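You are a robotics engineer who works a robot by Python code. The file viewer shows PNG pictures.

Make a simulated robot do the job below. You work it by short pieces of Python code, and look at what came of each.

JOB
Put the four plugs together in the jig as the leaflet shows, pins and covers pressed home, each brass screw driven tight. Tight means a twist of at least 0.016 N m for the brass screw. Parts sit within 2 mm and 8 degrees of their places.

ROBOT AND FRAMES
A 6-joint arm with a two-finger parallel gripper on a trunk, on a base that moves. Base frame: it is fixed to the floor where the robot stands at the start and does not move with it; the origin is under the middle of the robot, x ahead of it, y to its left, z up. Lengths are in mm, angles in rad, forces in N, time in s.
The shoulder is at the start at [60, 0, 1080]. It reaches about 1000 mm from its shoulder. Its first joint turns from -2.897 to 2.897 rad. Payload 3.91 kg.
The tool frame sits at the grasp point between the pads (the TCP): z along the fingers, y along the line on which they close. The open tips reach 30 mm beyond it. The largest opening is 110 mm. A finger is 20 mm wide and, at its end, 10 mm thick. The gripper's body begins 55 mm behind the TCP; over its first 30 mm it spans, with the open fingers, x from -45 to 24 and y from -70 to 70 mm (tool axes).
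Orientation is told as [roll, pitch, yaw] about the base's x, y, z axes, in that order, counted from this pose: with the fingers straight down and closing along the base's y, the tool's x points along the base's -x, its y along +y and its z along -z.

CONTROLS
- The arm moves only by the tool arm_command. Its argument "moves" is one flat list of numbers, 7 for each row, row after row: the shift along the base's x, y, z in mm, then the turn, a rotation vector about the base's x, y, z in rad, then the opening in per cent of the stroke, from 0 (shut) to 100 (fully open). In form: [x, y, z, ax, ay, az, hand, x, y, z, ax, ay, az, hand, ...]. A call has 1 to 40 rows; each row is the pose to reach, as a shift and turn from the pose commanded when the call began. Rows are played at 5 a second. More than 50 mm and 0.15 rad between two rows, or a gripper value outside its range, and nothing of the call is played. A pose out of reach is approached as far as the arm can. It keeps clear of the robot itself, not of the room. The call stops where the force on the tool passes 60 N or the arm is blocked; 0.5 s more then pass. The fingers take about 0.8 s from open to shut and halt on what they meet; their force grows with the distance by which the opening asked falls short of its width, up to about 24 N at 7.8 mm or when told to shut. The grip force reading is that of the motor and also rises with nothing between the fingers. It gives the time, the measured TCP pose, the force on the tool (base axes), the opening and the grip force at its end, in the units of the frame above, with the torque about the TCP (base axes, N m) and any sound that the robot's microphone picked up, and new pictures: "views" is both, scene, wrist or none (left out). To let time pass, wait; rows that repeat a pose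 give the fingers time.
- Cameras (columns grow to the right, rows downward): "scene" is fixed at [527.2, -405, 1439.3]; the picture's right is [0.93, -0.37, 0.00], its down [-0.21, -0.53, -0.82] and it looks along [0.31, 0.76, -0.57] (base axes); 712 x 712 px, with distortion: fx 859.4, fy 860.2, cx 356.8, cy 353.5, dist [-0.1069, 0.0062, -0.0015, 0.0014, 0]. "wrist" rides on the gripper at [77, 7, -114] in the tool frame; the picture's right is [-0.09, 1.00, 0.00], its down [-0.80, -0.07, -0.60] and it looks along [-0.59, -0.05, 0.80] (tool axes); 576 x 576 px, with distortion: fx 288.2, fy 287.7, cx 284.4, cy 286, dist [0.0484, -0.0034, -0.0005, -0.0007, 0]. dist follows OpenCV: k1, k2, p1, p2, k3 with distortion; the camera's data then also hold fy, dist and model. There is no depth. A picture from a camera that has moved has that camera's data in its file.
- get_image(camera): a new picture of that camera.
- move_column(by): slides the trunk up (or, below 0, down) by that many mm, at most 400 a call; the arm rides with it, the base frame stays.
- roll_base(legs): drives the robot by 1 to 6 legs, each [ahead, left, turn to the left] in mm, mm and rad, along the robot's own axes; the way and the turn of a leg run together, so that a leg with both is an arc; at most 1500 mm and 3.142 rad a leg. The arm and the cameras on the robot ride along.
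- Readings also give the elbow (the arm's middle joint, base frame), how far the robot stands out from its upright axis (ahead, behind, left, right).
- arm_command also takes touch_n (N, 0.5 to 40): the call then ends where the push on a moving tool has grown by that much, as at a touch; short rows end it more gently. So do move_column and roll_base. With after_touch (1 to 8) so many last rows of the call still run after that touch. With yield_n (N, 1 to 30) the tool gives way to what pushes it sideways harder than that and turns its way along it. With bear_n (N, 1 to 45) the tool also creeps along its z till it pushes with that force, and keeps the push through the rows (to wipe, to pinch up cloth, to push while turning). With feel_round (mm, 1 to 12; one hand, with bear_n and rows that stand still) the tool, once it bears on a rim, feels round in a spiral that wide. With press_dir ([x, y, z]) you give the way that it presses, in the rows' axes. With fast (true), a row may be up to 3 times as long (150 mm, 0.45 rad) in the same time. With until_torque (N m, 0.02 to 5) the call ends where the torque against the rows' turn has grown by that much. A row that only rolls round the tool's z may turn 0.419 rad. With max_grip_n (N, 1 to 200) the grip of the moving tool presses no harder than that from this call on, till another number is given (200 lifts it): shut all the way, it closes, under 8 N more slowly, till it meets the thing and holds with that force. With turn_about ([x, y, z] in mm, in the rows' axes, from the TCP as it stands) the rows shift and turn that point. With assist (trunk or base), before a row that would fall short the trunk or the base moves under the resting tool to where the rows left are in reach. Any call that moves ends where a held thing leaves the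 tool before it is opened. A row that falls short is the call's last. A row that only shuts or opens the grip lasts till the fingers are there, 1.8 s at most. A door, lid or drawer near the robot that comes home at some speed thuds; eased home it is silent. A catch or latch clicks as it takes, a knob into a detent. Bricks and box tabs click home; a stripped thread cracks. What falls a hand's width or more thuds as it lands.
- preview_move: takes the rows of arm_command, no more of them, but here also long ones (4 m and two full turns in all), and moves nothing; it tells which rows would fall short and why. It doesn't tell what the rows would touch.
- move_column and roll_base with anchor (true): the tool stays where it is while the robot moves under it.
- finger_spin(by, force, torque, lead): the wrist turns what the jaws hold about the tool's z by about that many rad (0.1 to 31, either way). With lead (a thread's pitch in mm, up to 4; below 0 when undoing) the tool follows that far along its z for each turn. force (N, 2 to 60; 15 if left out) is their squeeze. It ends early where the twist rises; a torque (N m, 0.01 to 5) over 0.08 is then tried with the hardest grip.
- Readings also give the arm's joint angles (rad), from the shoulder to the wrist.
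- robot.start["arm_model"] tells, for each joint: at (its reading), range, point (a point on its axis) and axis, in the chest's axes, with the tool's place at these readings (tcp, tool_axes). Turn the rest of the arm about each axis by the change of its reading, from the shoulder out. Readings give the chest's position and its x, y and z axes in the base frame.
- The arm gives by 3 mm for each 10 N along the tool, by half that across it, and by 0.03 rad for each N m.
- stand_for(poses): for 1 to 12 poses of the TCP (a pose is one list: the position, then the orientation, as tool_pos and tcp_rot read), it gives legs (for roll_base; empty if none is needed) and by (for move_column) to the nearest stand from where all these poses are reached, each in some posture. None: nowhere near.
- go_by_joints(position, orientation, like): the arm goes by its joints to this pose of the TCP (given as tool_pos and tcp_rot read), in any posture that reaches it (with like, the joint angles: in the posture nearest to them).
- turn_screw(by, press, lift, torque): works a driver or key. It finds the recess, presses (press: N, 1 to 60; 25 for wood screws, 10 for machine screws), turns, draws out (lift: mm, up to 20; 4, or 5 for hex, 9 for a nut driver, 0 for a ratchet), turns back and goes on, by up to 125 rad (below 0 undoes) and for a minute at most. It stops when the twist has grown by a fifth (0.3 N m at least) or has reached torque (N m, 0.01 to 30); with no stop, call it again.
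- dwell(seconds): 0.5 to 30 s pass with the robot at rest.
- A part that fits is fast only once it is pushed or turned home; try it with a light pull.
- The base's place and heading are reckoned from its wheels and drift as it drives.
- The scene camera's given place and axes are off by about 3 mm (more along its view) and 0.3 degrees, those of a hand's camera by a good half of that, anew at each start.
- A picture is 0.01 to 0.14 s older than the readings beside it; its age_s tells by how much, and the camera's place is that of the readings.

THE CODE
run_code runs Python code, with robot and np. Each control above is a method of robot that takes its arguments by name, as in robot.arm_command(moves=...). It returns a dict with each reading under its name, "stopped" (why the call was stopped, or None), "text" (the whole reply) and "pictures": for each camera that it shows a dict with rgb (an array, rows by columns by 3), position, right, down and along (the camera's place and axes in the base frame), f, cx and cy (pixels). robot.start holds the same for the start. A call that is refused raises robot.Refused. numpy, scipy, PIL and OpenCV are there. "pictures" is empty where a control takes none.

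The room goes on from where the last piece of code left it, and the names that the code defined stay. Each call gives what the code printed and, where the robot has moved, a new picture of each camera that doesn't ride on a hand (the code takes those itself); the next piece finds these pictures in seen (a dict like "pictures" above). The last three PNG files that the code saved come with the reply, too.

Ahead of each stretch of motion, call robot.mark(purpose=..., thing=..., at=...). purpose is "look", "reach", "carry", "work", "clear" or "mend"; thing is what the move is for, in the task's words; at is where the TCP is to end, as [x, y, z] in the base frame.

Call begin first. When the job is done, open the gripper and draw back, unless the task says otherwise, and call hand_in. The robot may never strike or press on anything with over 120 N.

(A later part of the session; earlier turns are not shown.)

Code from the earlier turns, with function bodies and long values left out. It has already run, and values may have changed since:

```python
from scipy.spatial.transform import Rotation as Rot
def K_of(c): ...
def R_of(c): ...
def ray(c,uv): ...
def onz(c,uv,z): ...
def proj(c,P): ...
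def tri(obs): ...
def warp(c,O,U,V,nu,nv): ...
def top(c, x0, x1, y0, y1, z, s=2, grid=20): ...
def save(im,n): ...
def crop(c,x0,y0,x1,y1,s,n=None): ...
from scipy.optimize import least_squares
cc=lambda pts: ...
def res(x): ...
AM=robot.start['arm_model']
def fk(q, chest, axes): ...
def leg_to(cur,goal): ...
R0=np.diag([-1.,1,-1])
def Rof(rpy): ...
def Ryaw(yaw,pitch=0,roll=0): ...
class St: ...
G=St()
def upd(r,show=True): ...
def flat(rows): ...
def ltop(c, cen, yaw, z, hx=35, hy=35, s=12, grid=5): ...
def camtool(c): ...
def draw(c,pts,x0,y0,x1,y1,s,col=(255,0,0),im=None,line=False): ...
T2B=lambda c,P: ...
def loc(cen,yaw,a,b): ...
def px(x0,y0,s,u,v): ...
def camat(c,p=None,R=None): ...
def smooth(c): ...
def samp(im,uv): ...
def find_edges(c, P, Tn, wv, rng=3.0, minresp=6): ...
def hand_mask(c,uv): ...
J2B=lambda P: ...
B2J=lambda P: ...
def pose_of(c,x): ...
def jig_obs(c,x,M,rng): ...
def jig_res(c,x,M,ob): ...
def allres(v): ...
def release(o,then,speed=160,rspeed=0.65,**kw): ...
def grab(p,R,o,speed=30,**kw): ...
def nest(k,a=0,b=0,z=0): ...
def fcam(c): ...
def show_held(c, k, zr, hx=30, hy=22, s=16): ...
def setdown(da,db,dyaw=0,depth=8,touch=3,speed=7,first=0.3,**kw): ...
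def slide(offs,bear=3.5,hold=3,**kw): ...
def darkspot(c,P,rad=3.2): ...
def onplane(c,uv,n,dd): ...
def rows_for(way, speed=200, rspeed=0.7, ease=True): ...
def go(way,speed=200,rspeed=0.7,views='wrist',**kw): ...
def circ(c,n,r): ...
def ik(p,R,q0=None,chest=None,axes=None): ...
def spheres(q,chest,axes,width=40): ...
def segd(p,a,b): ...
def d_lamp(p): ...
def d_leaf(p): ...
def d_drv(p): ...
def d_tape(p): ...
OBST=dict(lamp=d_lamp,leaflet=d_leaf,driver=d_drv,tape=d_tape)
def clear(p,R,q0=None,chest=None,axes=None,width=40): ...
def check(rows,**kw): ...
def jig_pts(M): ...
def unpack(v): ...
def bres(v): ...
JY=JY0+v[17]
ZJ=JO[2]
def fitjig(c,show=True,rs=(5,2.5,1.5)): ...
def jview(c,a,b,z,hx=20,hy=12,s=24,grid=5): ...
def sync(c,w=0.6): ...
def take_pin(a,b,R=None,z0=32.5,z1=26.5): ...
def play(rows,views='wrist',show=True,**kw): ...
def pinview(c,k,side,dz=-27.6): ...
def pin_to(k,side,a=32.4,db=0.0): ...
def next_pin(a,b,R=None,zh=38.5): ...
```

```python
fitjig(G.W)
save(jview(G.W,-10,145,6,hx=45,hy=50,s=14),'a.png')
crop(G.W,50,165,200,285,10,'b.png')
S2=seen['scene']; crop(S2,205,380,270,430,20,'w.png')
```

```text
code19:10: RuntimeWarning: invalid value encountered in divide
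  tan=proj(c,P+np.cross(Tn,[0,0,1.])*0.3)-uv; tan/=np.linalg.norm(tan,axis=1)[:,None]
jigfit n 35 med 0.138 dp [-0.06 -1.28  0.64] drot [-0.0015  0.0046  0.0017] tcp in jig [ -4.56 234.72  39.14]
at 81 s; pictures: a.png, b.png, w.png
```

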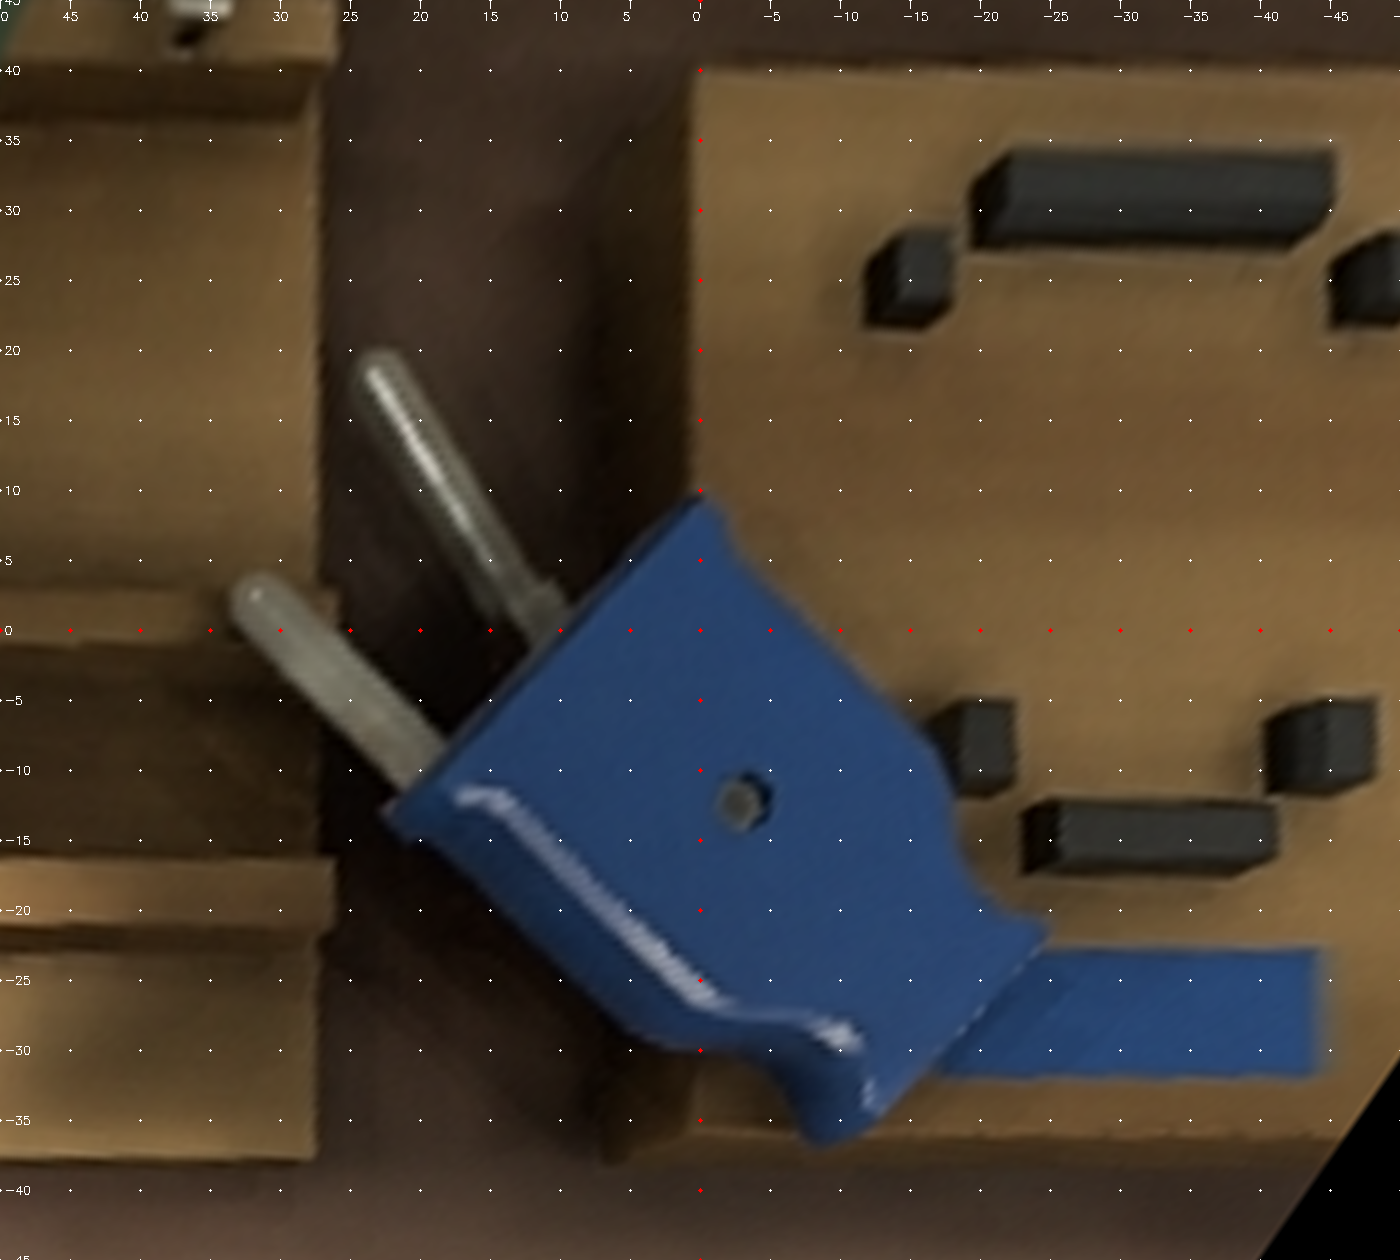

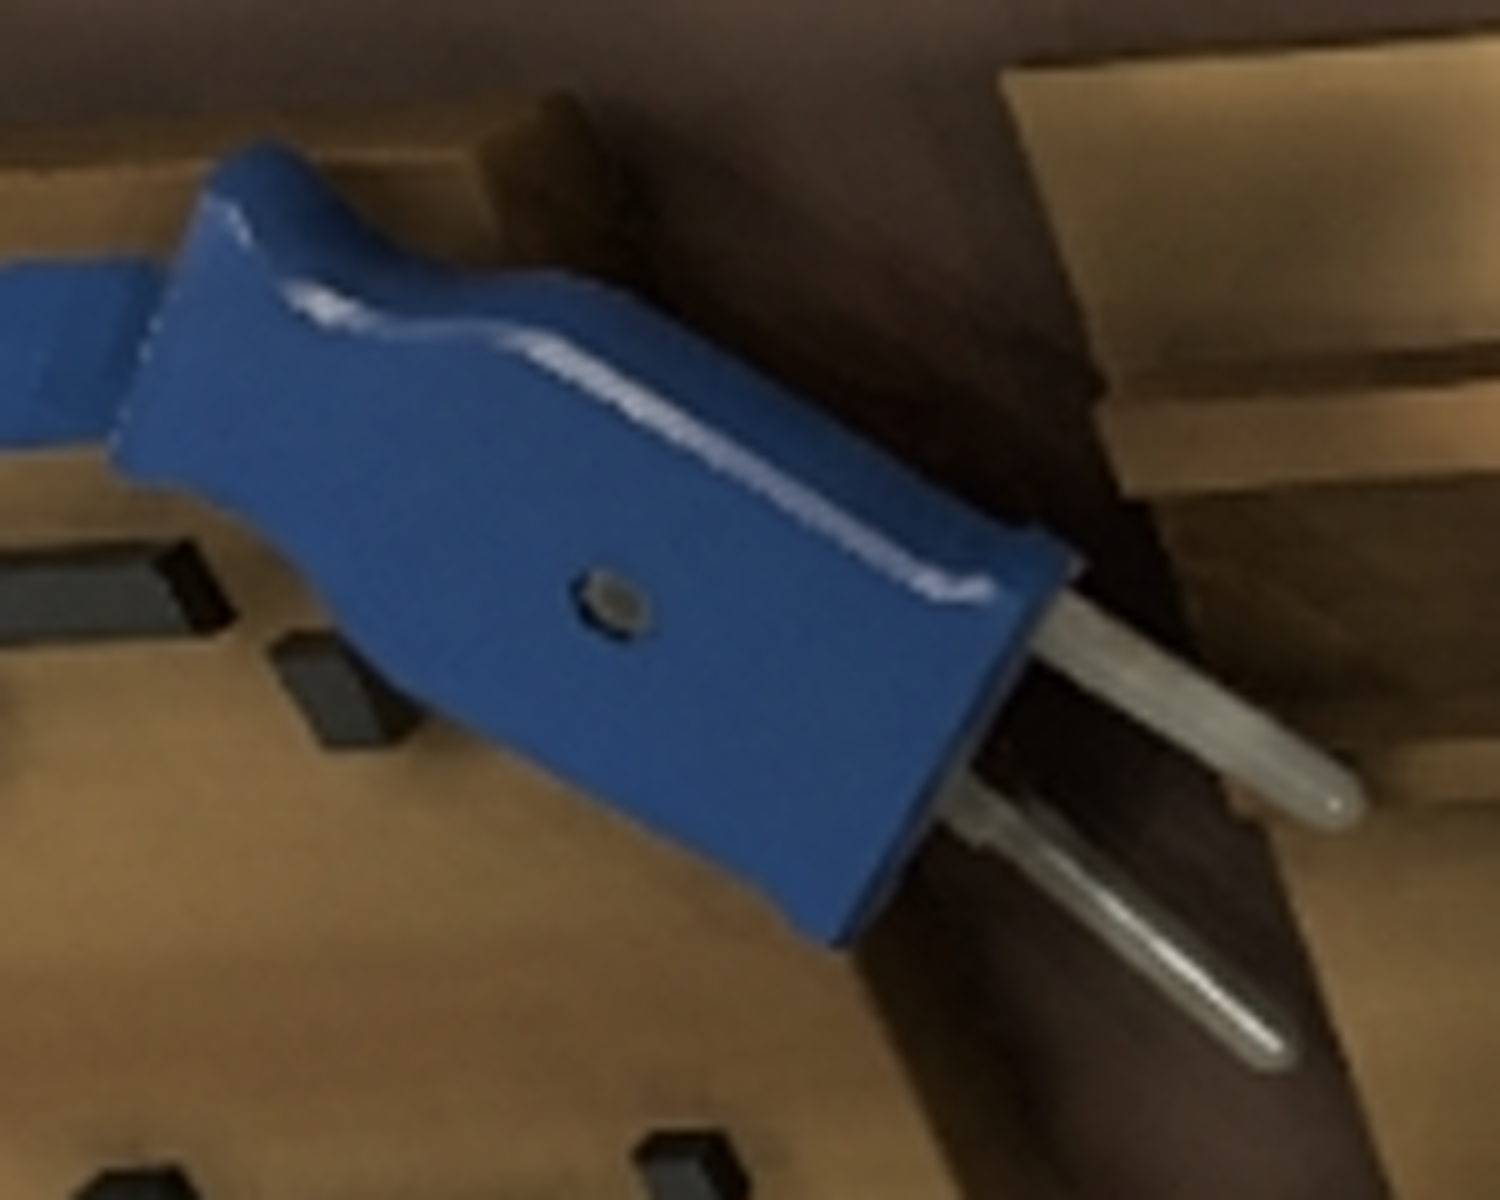

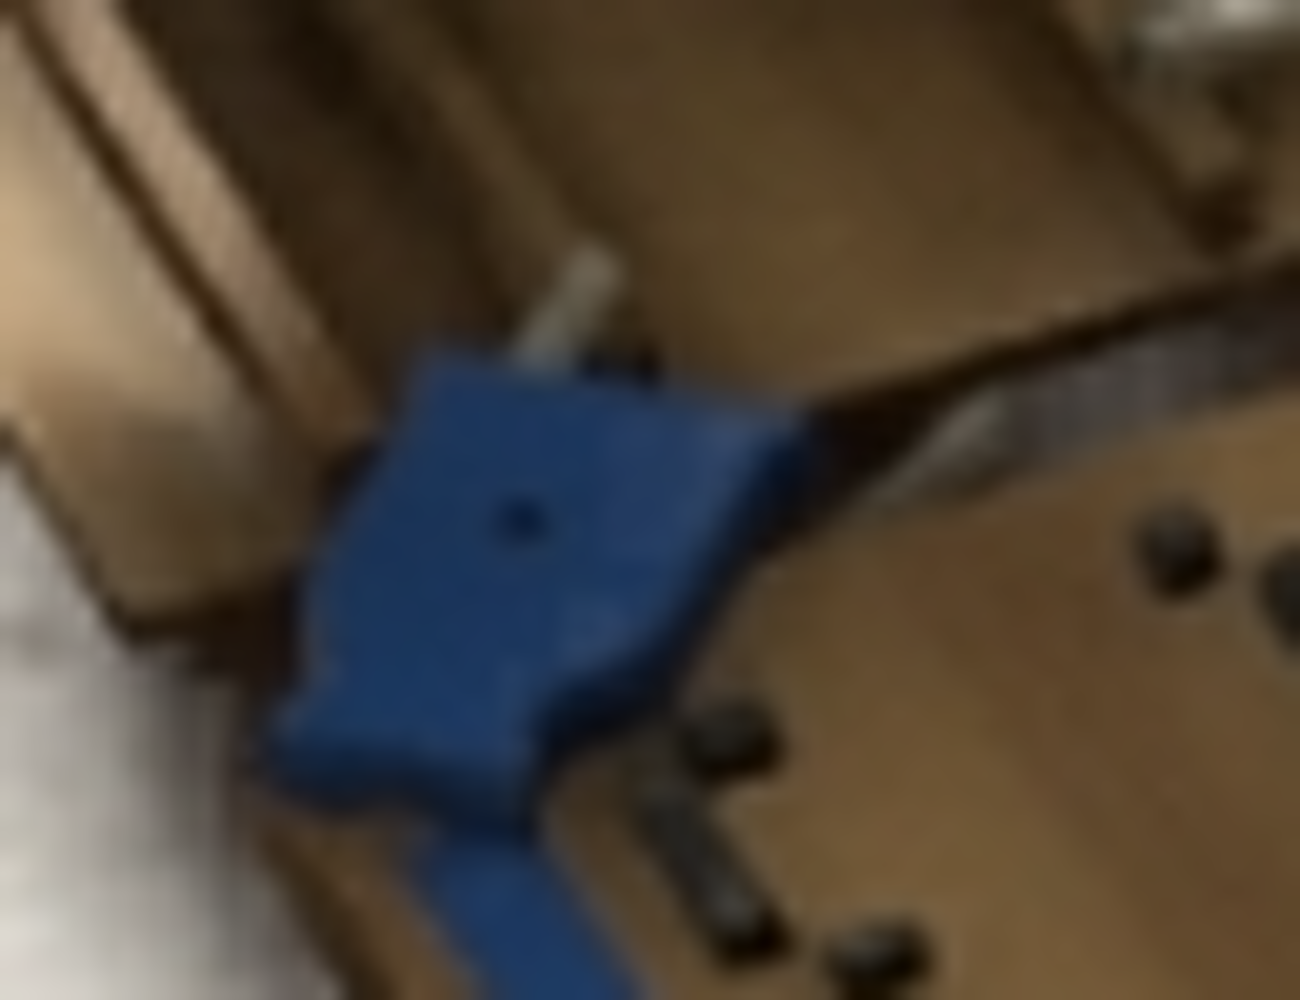

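```python
hole=J2B([-22.6,142.5,0]); UY=JY+0.79; u=np.array([np.cos(UY),np.sin(UY),0])
def Rlean(head,th,camtop):
    return Ryaw(head+np.pi,th) if camtop else Ryaw(head,-th)
def tcp_for_corner(corner,R):
    sx=-1 if R[2,0]>0 else 1
    return corner-R@np.array([10*sx,0,30])
def rpy(R): return [float(x) for x in Rot.from_matrix(R@R0).as_euler('xyz')]
def iks(p,R,**kw):
    out=[]
    for j5 in(-2,-1,0,1,2):
        for j6 in(-1,1):
            for j7 in(-2.5,0,2.5):
                q,e=ik(p,R,[-.3,1.1,0,1.9,j5,j6,j7],**kw); q=(q+np.pi)%(2*np.pi)-np.pi
                if e<.5 and all(AM['range'][i][0]<=q[i]<=AM['range'][i][1] for i in(0,1,3,4,5,6)) and not any(np.abs(q-x).max()<.02 for x in out): out.append(q)
    return out
for nm,corner,head,th,ct_ in[('pick top',hole+u*7+[0,0,1],UY,70,True),('pick bottom',hole+u*7+[0,0,1],UY,58,False),('drop bottom',np.array([890,380,705.]),0.3,55,False),('drop top',np.array([890,380,705.]),0.3,68,True),('drop side',np.array([860,420,705.]),1.68,68,True)]:
    R=Rlean(head,np.radians(th),ct_);p=tcp_for_corner(corner,R)
    print(nm,p.round(),[q.round(2) for q in iks(p,R)],robot.stand_for(poses=[list(p)+rpy(R)])['text'].replace('\n',' '))
print(G.last['joint angles'])
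```

```text
pick top [692. 482. 733.] [array([-0.16,  1.74,  0.  ,  2.16, -0.6 , -1.85,  2.71]), array([ 0.32,  1.69,  0.  ,  1.91,  2.13,  1.45, -0.41])] legs: [] by: 0.0
pick bottom [695. 485. 738.] [array([0.25, 1.55, 0.  , 2.  , 2.27, 1.25, 2.77]), array([-0.26,  1.61,  0.  ,  2.21, -0.44, -1.62, -0.31])] legs: [] by: 0.0
drop bottom [872. 374. 730.] [array([-0.06,  1.42,  0.  ,  1.89, -0.12, -1.12, -0.02])] legs: [] by: 0.0
drop top [867. 373. 726.] [array([ 0.36,  1.53,  0.  ,  1.76,  2.62,  1.32, -0.08])] legs: [] by: 0.0
drop side [863. 396. 726.] [array([ 0.43,  1.52,  0.  ,  1.41, -2.06, -1.28, -2.94]), array([0.31, 1.48, 0.  , 1.14, 1.12, 1.39, 0.51])] legs: [] by: 0.0
[-0.71, 1.103, 0.0, 1.773, 0.009, 0.267, 0.707]
at 81 s; pictures: scene
```

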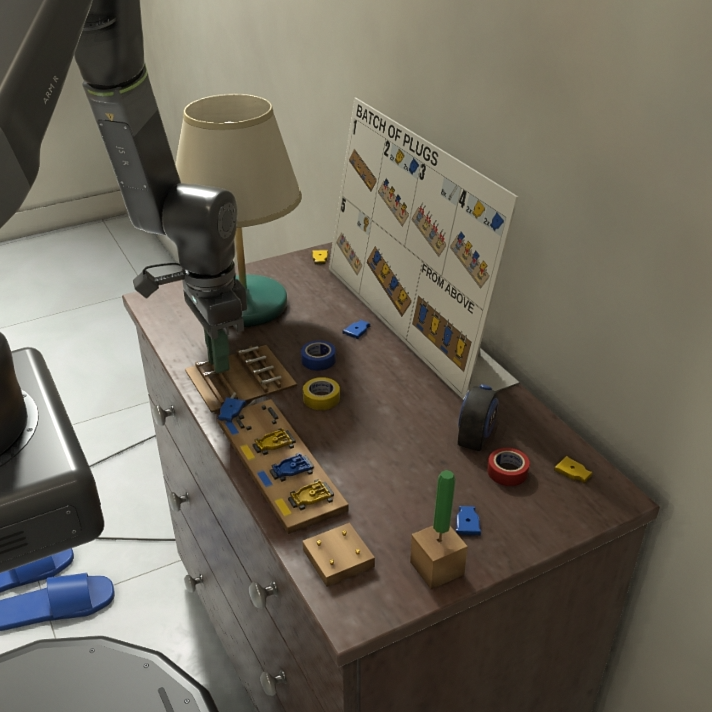

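```python
def orth(R): u_,s_,v_=np.linalg.svd(R); return u_@v_
def wrist_path(q0,q1,pfun,n,ease=True):
    L=G.last;ch,axs=L['chest position'],L['chest axes'];rows=[];qs=[];q=np.array(q0,float)
    w=np.array([.4,.8]+[1.]*(n-4)+[.8,.4]) if ease else np.ones(n); S_=np.cumsum(w)/w.sum()
    for s in S_:
        qq=np.array(q0)+(np.array(q1)-np.array(q0))*s
        def f(v):
            x=qq.copy();x[[0,1,3]]=v;return fk(x,ch,axs)[2]-pfun(s)
        qq[[0,1,3]]=least_squares(f,q[[0,1,3]]).x;q=qq;qs.append(q)
        rows.append((pfun(s),orth(fk(q,ch,axs)[3])))
    return rows,qs
def check_q(qs,width=44):
    L=G.last;best={}
    for i,q in enumerate(qs):
        S_=spheres(q,L['chest position'],L['chest axes'],width)
        for k,f in list(OBST.items())+[('table',lambda c_:c_[2]-720 if B2J(c_)[0]>-90 else 999)]:
            d,nm=min((f(c_)-r_,nm) for c_,r_,nm in S_)
            if k not in best or d<best[k][0]: best[k]=(round(float(d)),nm,i)
    return best
def steps(rows):
    P=[(G.p,G.R)]+[(r_[0],r_[1]) for r_ in rows]
    return max(np.linalg.norm(P[i+1][0]-P[i][0]) for i in range(len(rows))).round(1),max(np.linalg.norm(Rot.from_matrix(P[i+1][1]@P[i][1].T).as_rotvec()) for i in range(len(rows))).round(3)
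def bez(*P):
    from math import comb
    P=[np.array(p,float) for p in P];n=len(P)-1
    return lambda s:sum(comb(n,i)*s**i*(1-s)**(n-i)*P[i] for i in range(n+1))
Rp=Rlean(UY,np.radians(70),True); pp=tcp_for_corner(hole+u*7+[0,0,1],Rp); ph=pp+[0,0,16]
qa,e=ik(G.p,G.R); qb,e2=ik(ph,Rp,[-0.16,1.74,0,2.16,-0.6,-1.85,2.71]); print(qa.round(2),qb.round(2),e,e2)
rw,qs=wrist_path(qa,qb,bez(G.p,G.p+[0,-25,75],ph+[15,10,85],ph),24)
rows=[(p,R,14 if i<2 else 44) for i,(p,R) in enumerate(rw)]
print(steps(rows),check_q(qs)); print(np.round(qs,2)[::3]); print(robot.preview_move(moves=flat(rows))['text'])
```

```text
[-0.71  1.11  0.    1.77  0.    0.26  0.72] [-0.16  1.71  0.    2.2  -0.6  -1.86  2.71] 3.410605131648481e-13 3.001332515850663e-11
(np.float64(10.0), np.float64(0.14)) {'lamp': (51, 'body', 0), 'leaflet': (208, 'upper', 23), 'driver': (258, 'body', 20), 'tape': (245, 'finger', 22), 'table': (-2, 'finger', 0)}
[[-0.71  1.09  0.    1.8  -0.01  0.22  0.75]
 [-0.69  1.03  0.    1.95 -0.08 -0.04  1.  ]
 [-0.64  1.01  0.    2.08 -0.16 -0.33  1.27]
 [-0.55  1.04  0.    2.19 -0.25 -0.61  1.54]
 [-0.45  1.12  0.    2.26 -0.33 -0.89  1.81]
 [-0.34  1.24  0.    2.3  -0.41 -1.18  2.07]
 [-0.25  1.41  0.    2.29 -0.49 -1.46  2.34]
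 [-0.18  1.62  0.    2.24 -0.57 -1.74  2.61]]
every row is in reach
at 81 s; pictures: scene
```

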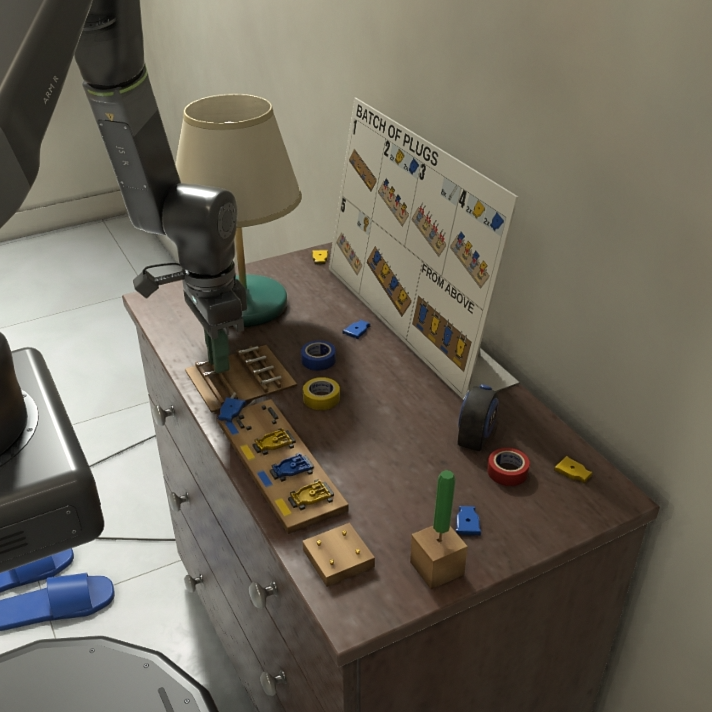

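```python
_play1=play
def play(rows,views='wrist',show=True,**kw):
    r=_play1(rows,views=views,show=show,**kw)
    if r['stopped'] and not ('changed by as much as was asked' in r['stopped'] or 'feel_round' in kw or 'until_torque' in kw):
        G.p=np.array(r['tool_pos']);G.R=Rof(r['tcp_rot'])
        raise RuntimeError('STOP: '+r['text'])
    return r
robot.mark(purpose='mend',thing='upturned blue plug base',at=list(pp))
r=play(rows); print(r['joint angles'])
cam=fitjig(G.W)
crop(G.W,0,0,576,340,2.5,'w.png')
save(ltop(cam,hole,UY,ZJ+6.7,hx=45,hy=40,s=12),'a.png')
print(Rot.from_matrix(G.W['fR']@Rp.T).as_rotvec())
```

```text
t 86.1 posJ [-36.  127.9  37. ] cmdJ [-35.1 129.9  36.7] rot [0.0, 1.226, -2.244] F [-0.1, -0.4, 0.3] T [0.06, -0.02, 0.0] w 44.3 gf 0.1 ['stops so far: 1, the hardest at 102 N'] pic 38
[0.332, 1.649, 0.0, 1.948, 2.124, 1.449, -0.41]
jigfit n 19 med 0.04 dp [-0.34 -1.63  1.23] drot [ 0.0031 -0.0032 -0.0002] tcp in jig [-35.45 128.25  37.89]
[ 0.00344039 -0.00285092 -0.00022934]
at 86 s; pictures: scene, w.png, a.png
```

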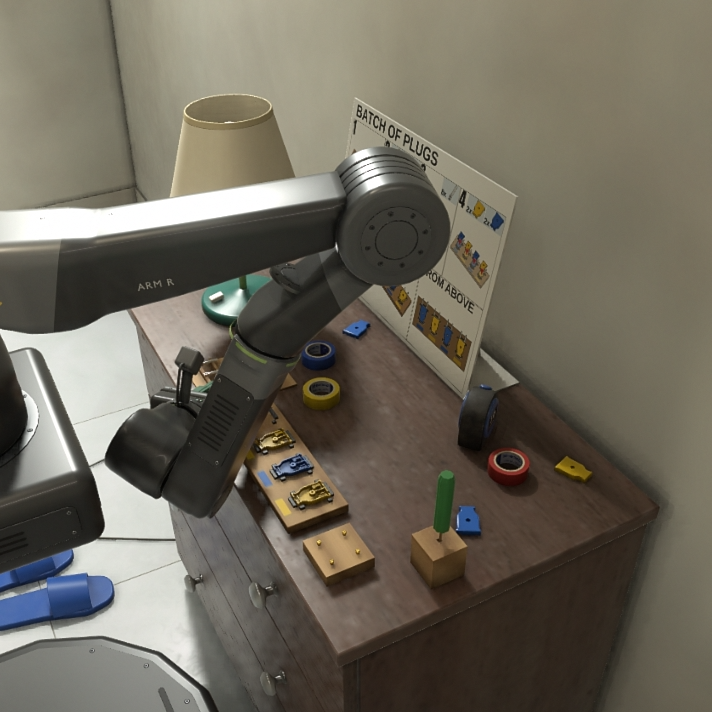

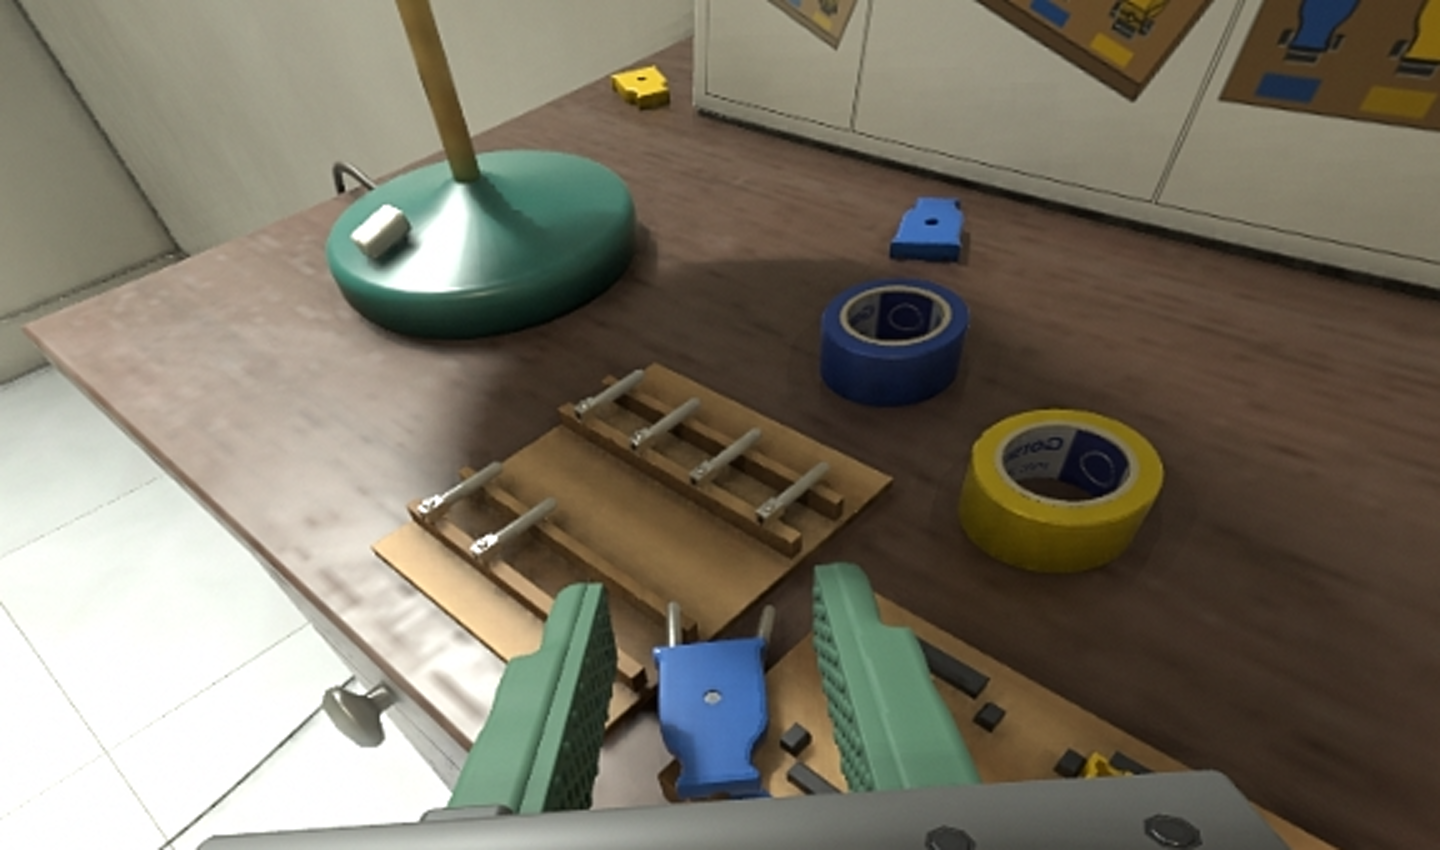

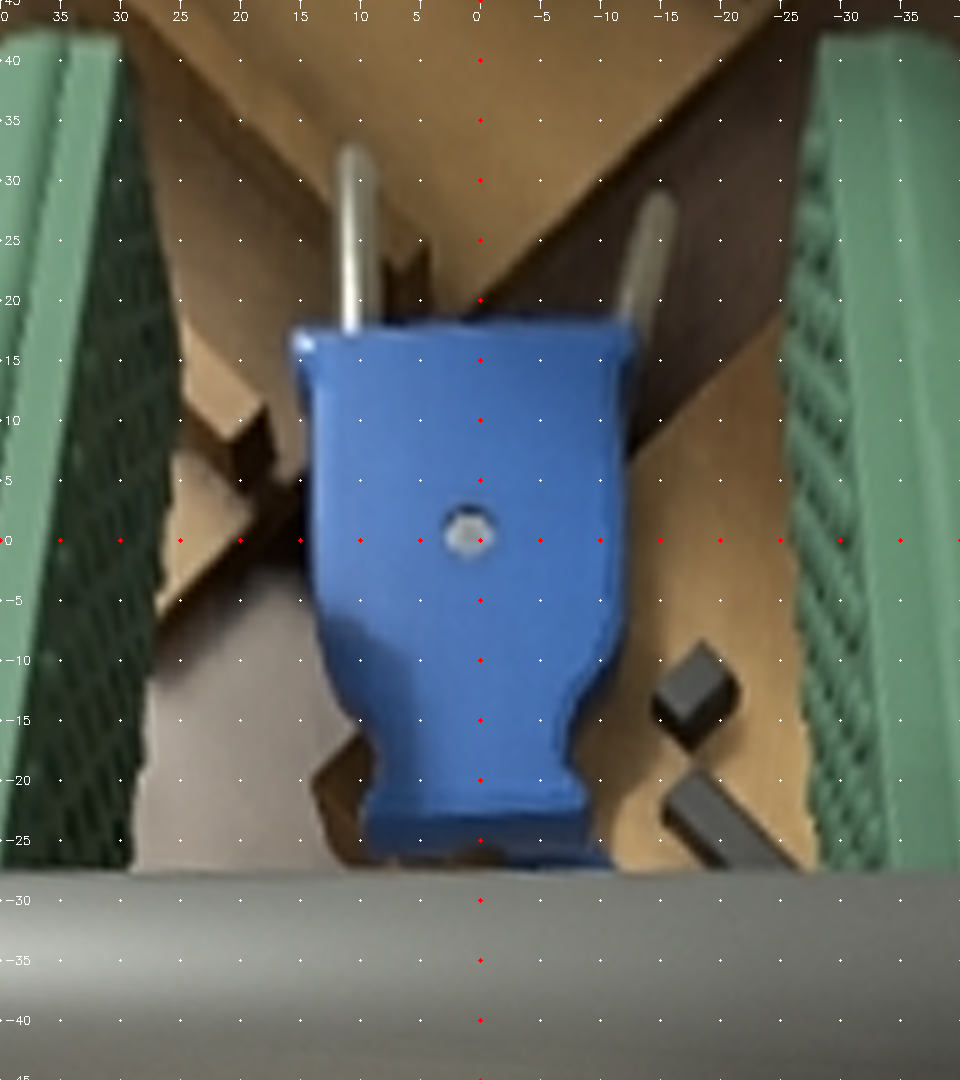

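```python
vl=np.array([-u[1],u[0],0]); Rp2=Rlean(UY+.02,np.radians(70),True)
p=G.p+u*1.3+vl*1.6
rows=[(p-[0,0,dz],Rp2,44) for dz in(3,7,11,14,15.5,17,18.5,20,21)]
rows+=[(rows[-1][0]+[0,0,.6],Rp2,44),(rows[-1][0]+[0,0,.6],Rp2,0)]
r=play(rows,touch_n=2.5,after_touch=2)
G.p=np.r_[p[:2],r['tool_pos'][2]]; G.W['cp']=G.p.copy()
cam=fitjig(G.W)
crop(G.W,200,200,380,340,7,'a.png')
```

```text
t 89.2 posJ [-35.8 130.8  19.9] cmdJ [-36.9 130.3  17.1] rot [0.0, 1.226, -2.225] F [-0.1, 1.3, -0.1] T [0.03, -0.03, 0.01] w 26.7 gf 23.6 ['a touch in row 9; it went on from row 10', 'stops so far: 1, the hardest at 102 N'] pic 39
jigfit n 24 med 0.054 dp [-1.25 -2.14  1.4 ] drot [ 0.0033 -0.0036 -0.0016] tcp in jig [-36.58 129.78  21.31]
at 89 s; pictures: scene, a.png
```

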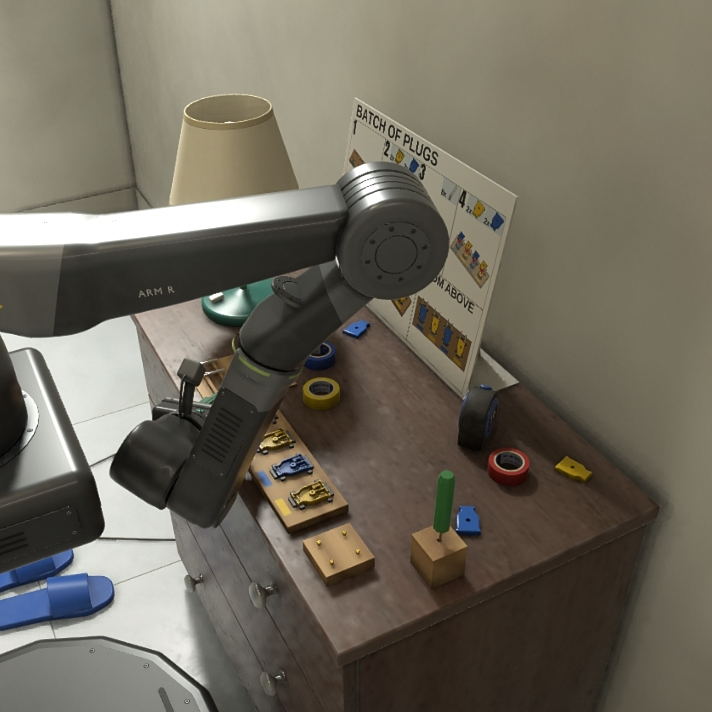

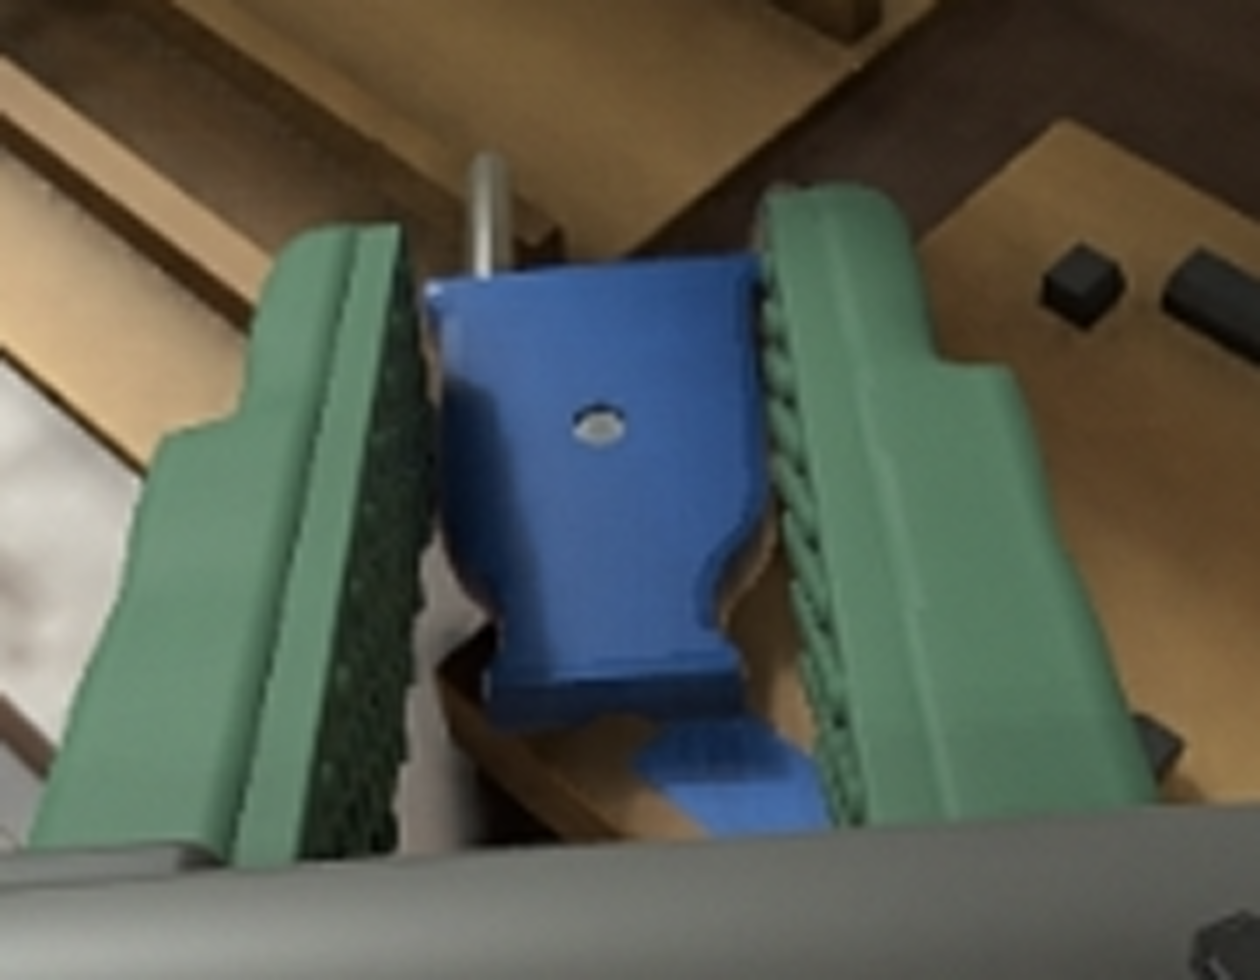

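```python
G.p=(np.array(r['tool_pos'])+G.W['fp'])/2
tipT=G.R.T@(hole+u*35.4+vl*10.3+[0,0,1]-G.p); print('tip ball centre in tool',tipT.round(1))
ZT=ZJ-12.9
Rd=Rlean(1.5,np.radians(55),False); pd=np.array([905,465,ZT+2+6.])-Rd@tipT; print(pd,'finger corner z',(pd+Rd@[10,0,30])[2]-ZT,'cam',(pd+Rd@[99.5,0,-125.3])[2]-ZT,(pd+Rd@[86.5,0,-107.7])[2]-ZT)
qa,e=ik(G.p+[0,0,22],G.R); sol=iks(pd,Rd); print(qa.round(2),[s.round(2) for s in sol])
```

```text
tip ball centre in tool [-0.  -8.2 57.3]
[893.53106614 418.75368671 740.73746337] finger corner z 15.451429409171737 cam 31.2137420106244 31.767773306602862
[ 0.33  1.63  0.    1.96  2.11  1.43 -0.41] [array([ 0.32,  1.38,  0.  ,  1.55, -1.84, -1.  ,  0.24]), array([ 0.24,  1.35,  0.  ,  1.26,  1.19,  1.08, -2.52])]
at 89 s; pictures: none, as the robot has not moved
```

```python
Rd=Rlean(1.5,np.radians(58),False); pd=np.array([905,465,ZT+2+12.])-Rd@tipT
qb,e=ik(pd,Rd,[0.24,1.35,0,1.26,1.19,1.08,-2.52]); p1=G.p+[0,0,22]
rw,qs=wrist_path(qa,qb,bez(p1,p1+[10,0,85],pd+[-30,0,130],pd),25)
rows=[(G.p+[0,0,4],G.R,0),(G.p+[0,0,13],G.R,0),(p1,G.R,0)]+[(p,R,0) for p,R in rw]
rows[-1]=(pd,Rd,0)
print(steps(rows),check_q(qs,27),qb.round(2)); pv=robot.preview_move(moves=flat(rows))['text'];print(pv)
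print([round(min((p+R@[99.5,0,-125.3])[2],(p+R@[-46,0,-70])[2],(p+R@[24,55,-55])[2],(p+R@[-24,55,-55])[2],(p+R@[24,-55,-55])[2],(p+R@[-24,-55,-55])[2])-ZT) for p,R,o in rows])
```

```text
(np.float64(15.0), np.float64(0.159)) {'lamp': (186, 'finger', 8), 'leaflet': (86, 'body', 24), 'driver': (36, 'wrist', 21), 'tape': (8, 'body', 24), 'table': (-4, 'camera', 24)} [ 0.25  1.36  0.    1.24  1.21  1.13 -2.54]
would fall short: row 26, 27, 28 (row 26: joint 6 at its end (1 is at the shoulder); short by 3.0 mm and 0.803 rad; another posture of the arm reaches the last pose; with assist the robot looks for a place from which the rows are in reach)
[18, 27, 36, 40, 48, 57, 62, 65, 68, 70, 73, 77, 81, 86, 91, 91, 89, 88, 87, 86, 85, 82, 72, 61, 51, 40, 31, 26]
at 89 s; pictures: scene
```

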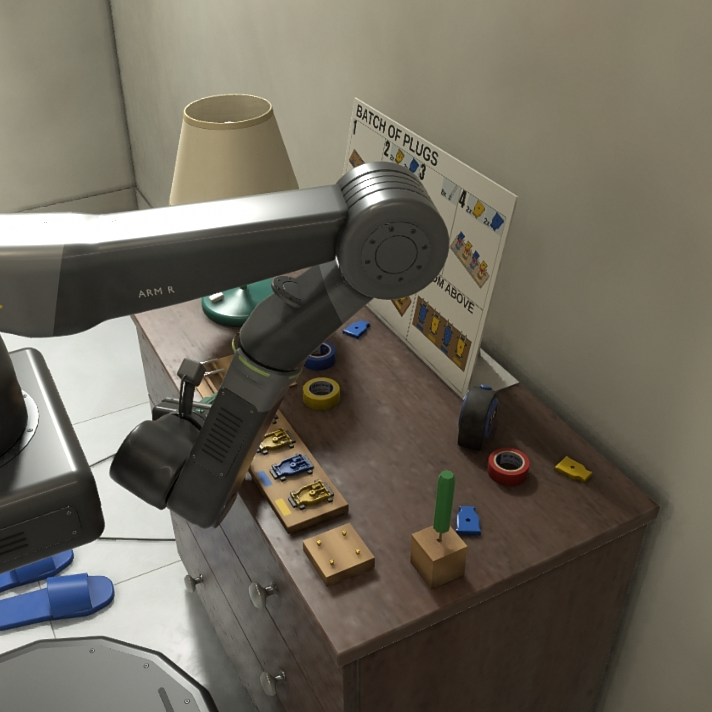

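```python
def flat(rows):
    m=[];prev=np.zeros(3)
    for p,R,o in rows:
        v=Rot.from_matrix(R@G.R.T).as_rotvec();a=np.linalg.norm(v)
        if a>1e-6:
            alt=v*(1-2*np.pi/a)
            if np.linalg.norm(alt-prev)<np.linalg.norm(v-prev): v=alt
        prev=v; m+=list(p-G.p)+list(v)+[float(np.clip(o/1.1,0,100))]
    return [float(x) for x in m]
pd=np.array([892,470,ZT+2+12.])-Rd@tipT
qb,e=ik(pd,Rd,[0.24,1.35,0,1.26,1.19,1.08,-2.52])
rw,qs=wrist_path(qa,qb,bez(p1,p1+[10,0,85],pd+[-30,0,130],pd),28)
rows=[(G.p+[0,0,4],G.R,0),(G.p+[0,0,13],G.R,0),(p1,G.R,0)]+[(p,R,0) for p,R in rw]
rows[-1]=(pd,Rd,0)
ck=check_q(qs,27);print(steps(rows),ck); pv=robot.preview_move(moves=flat(rows))['text'];print(pv)
if pv.startswith('every row') and min(ck[k][0] for k in OBST)>12:
    robot.mark(purpose='mend',thing='upturned blue plug base',at=list(pd-[0,0,10]))
    r=play(rows);print(r['joint angles'])
    crop(G.W,0,0,576,340,2.5,'w.png')
    crop(robot.get_image(camera='scene')['pictures']['scene'],200,300,480,500,5,'a.png')
```

```text
(np.float64(13.4), np.float64(0.14)) {'lamp': (185, 'finger', 11), 'leaflet': (97, 'body', 27), 'driver': (40, 'wrist', 24), 'tape': (21, 'body', 27), 'table': (-4, 'camera', 27)}
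every row is in reach
t 95.9 posJ [144.6  52.1  30.7] cmdJ [145.7  50.4  31.4] rot [-0.001, -1.008, 1.508] F [-0.1, 0.3, -0.9] T [0.02, -0.02, 0.03] w 26.7 gf 23.7 ['stops so far: 1, the hardest at 102 N'] pic 40
[0.243, 1.353, 0.0, 1.285, 1.229, 1.112, -2.576]
at 96 s; pictures: scene, w.png, a.png
```

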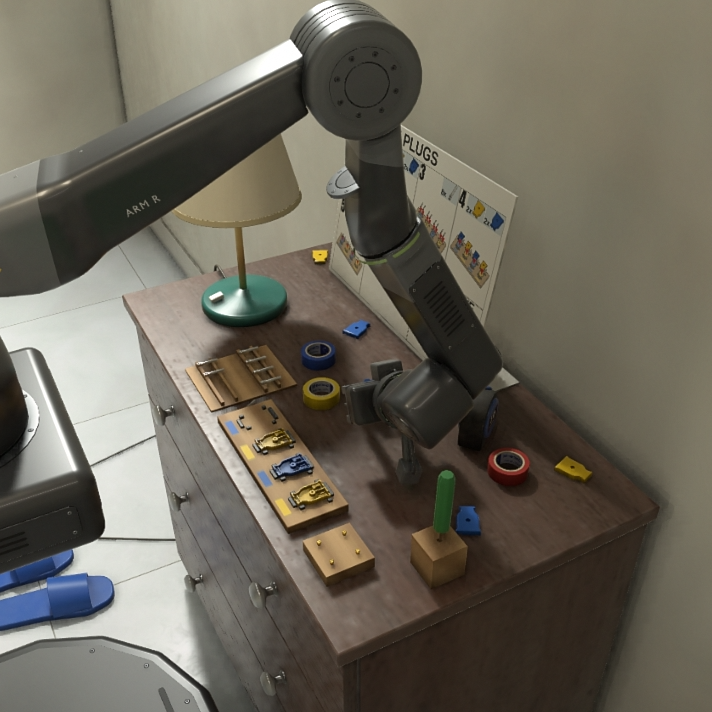

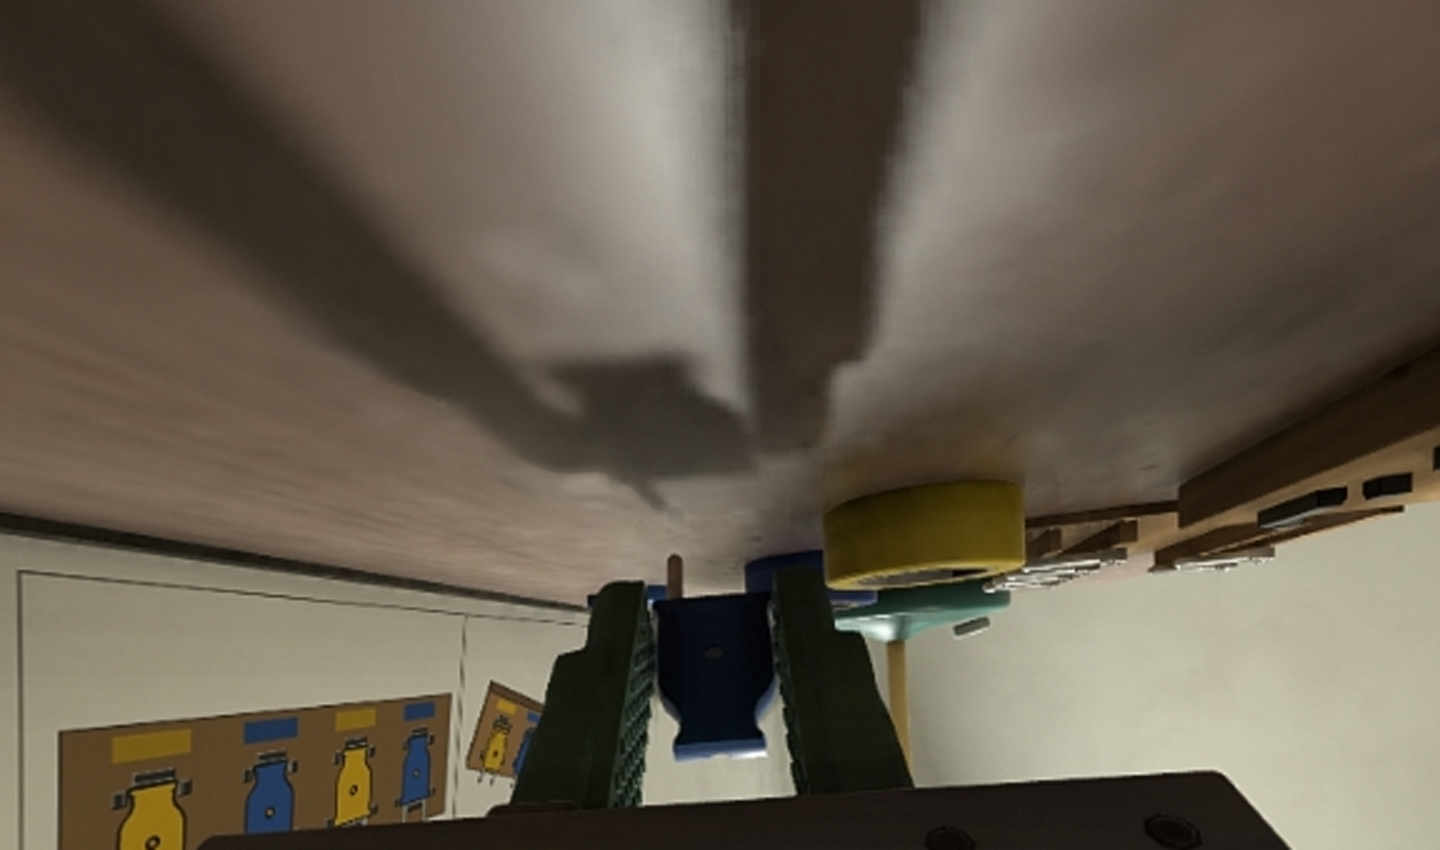

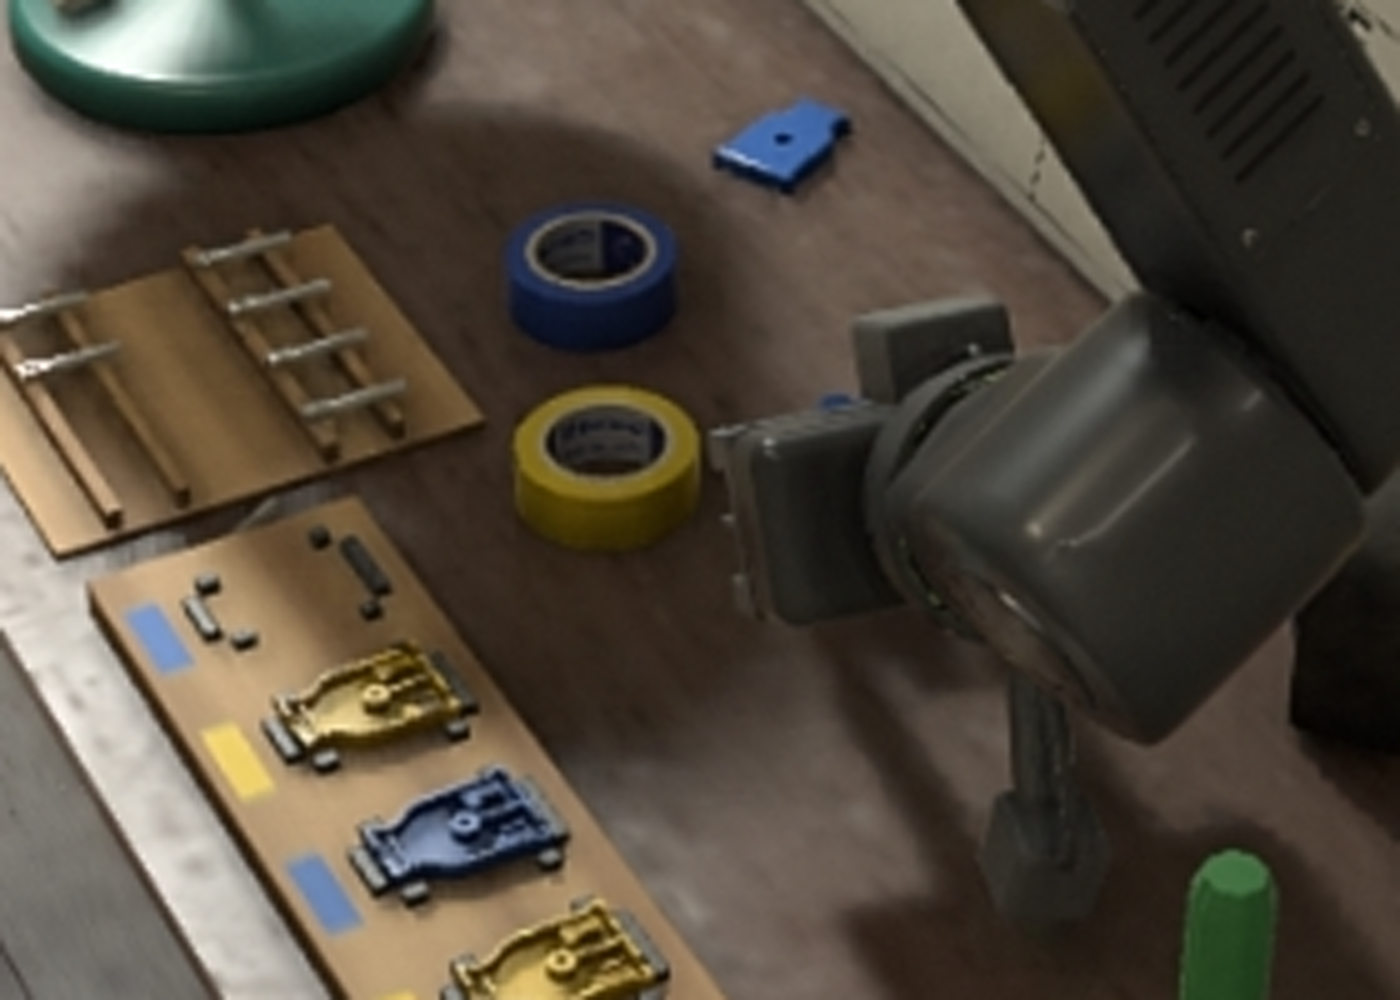

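```python
r=go([(G.p-[0,0,9.5],G.R,0)],speed=8,touch_n=1.5)
r=play([(G.p.copy(),G.R,44)])
crop(G.W,200,170,380,330,6,'a.png')
```

```text
t 97.6 posJ [146.9  49.5  19.7] cmdJ [145.7  50.4  21.9] rot [-0.001, -1.008, 1.506] F [-0.8, -0.8, -0.3] T [0.0, -0.03, 0.0] w 26.7 gf 24.0 ['heard: pop', 'stops so far: 1, the hardest at 102 N'] pic 41
t 98.4 posJ [146.8  49.5  19.9] cmdJ [145.7  50.4  21.9] rot [0.0, -1.008, 1.504] F [-1.3, -0.4, 0.0] T [0.02, 0.02, -0.01] w 43.4 gf 0.0 ['mean force: [-0.06, -0.02, 0.19]', 'stops so far: 1, the hardest at 102 N'] pic 42
at 98 s; pictures: scene, a.png
```

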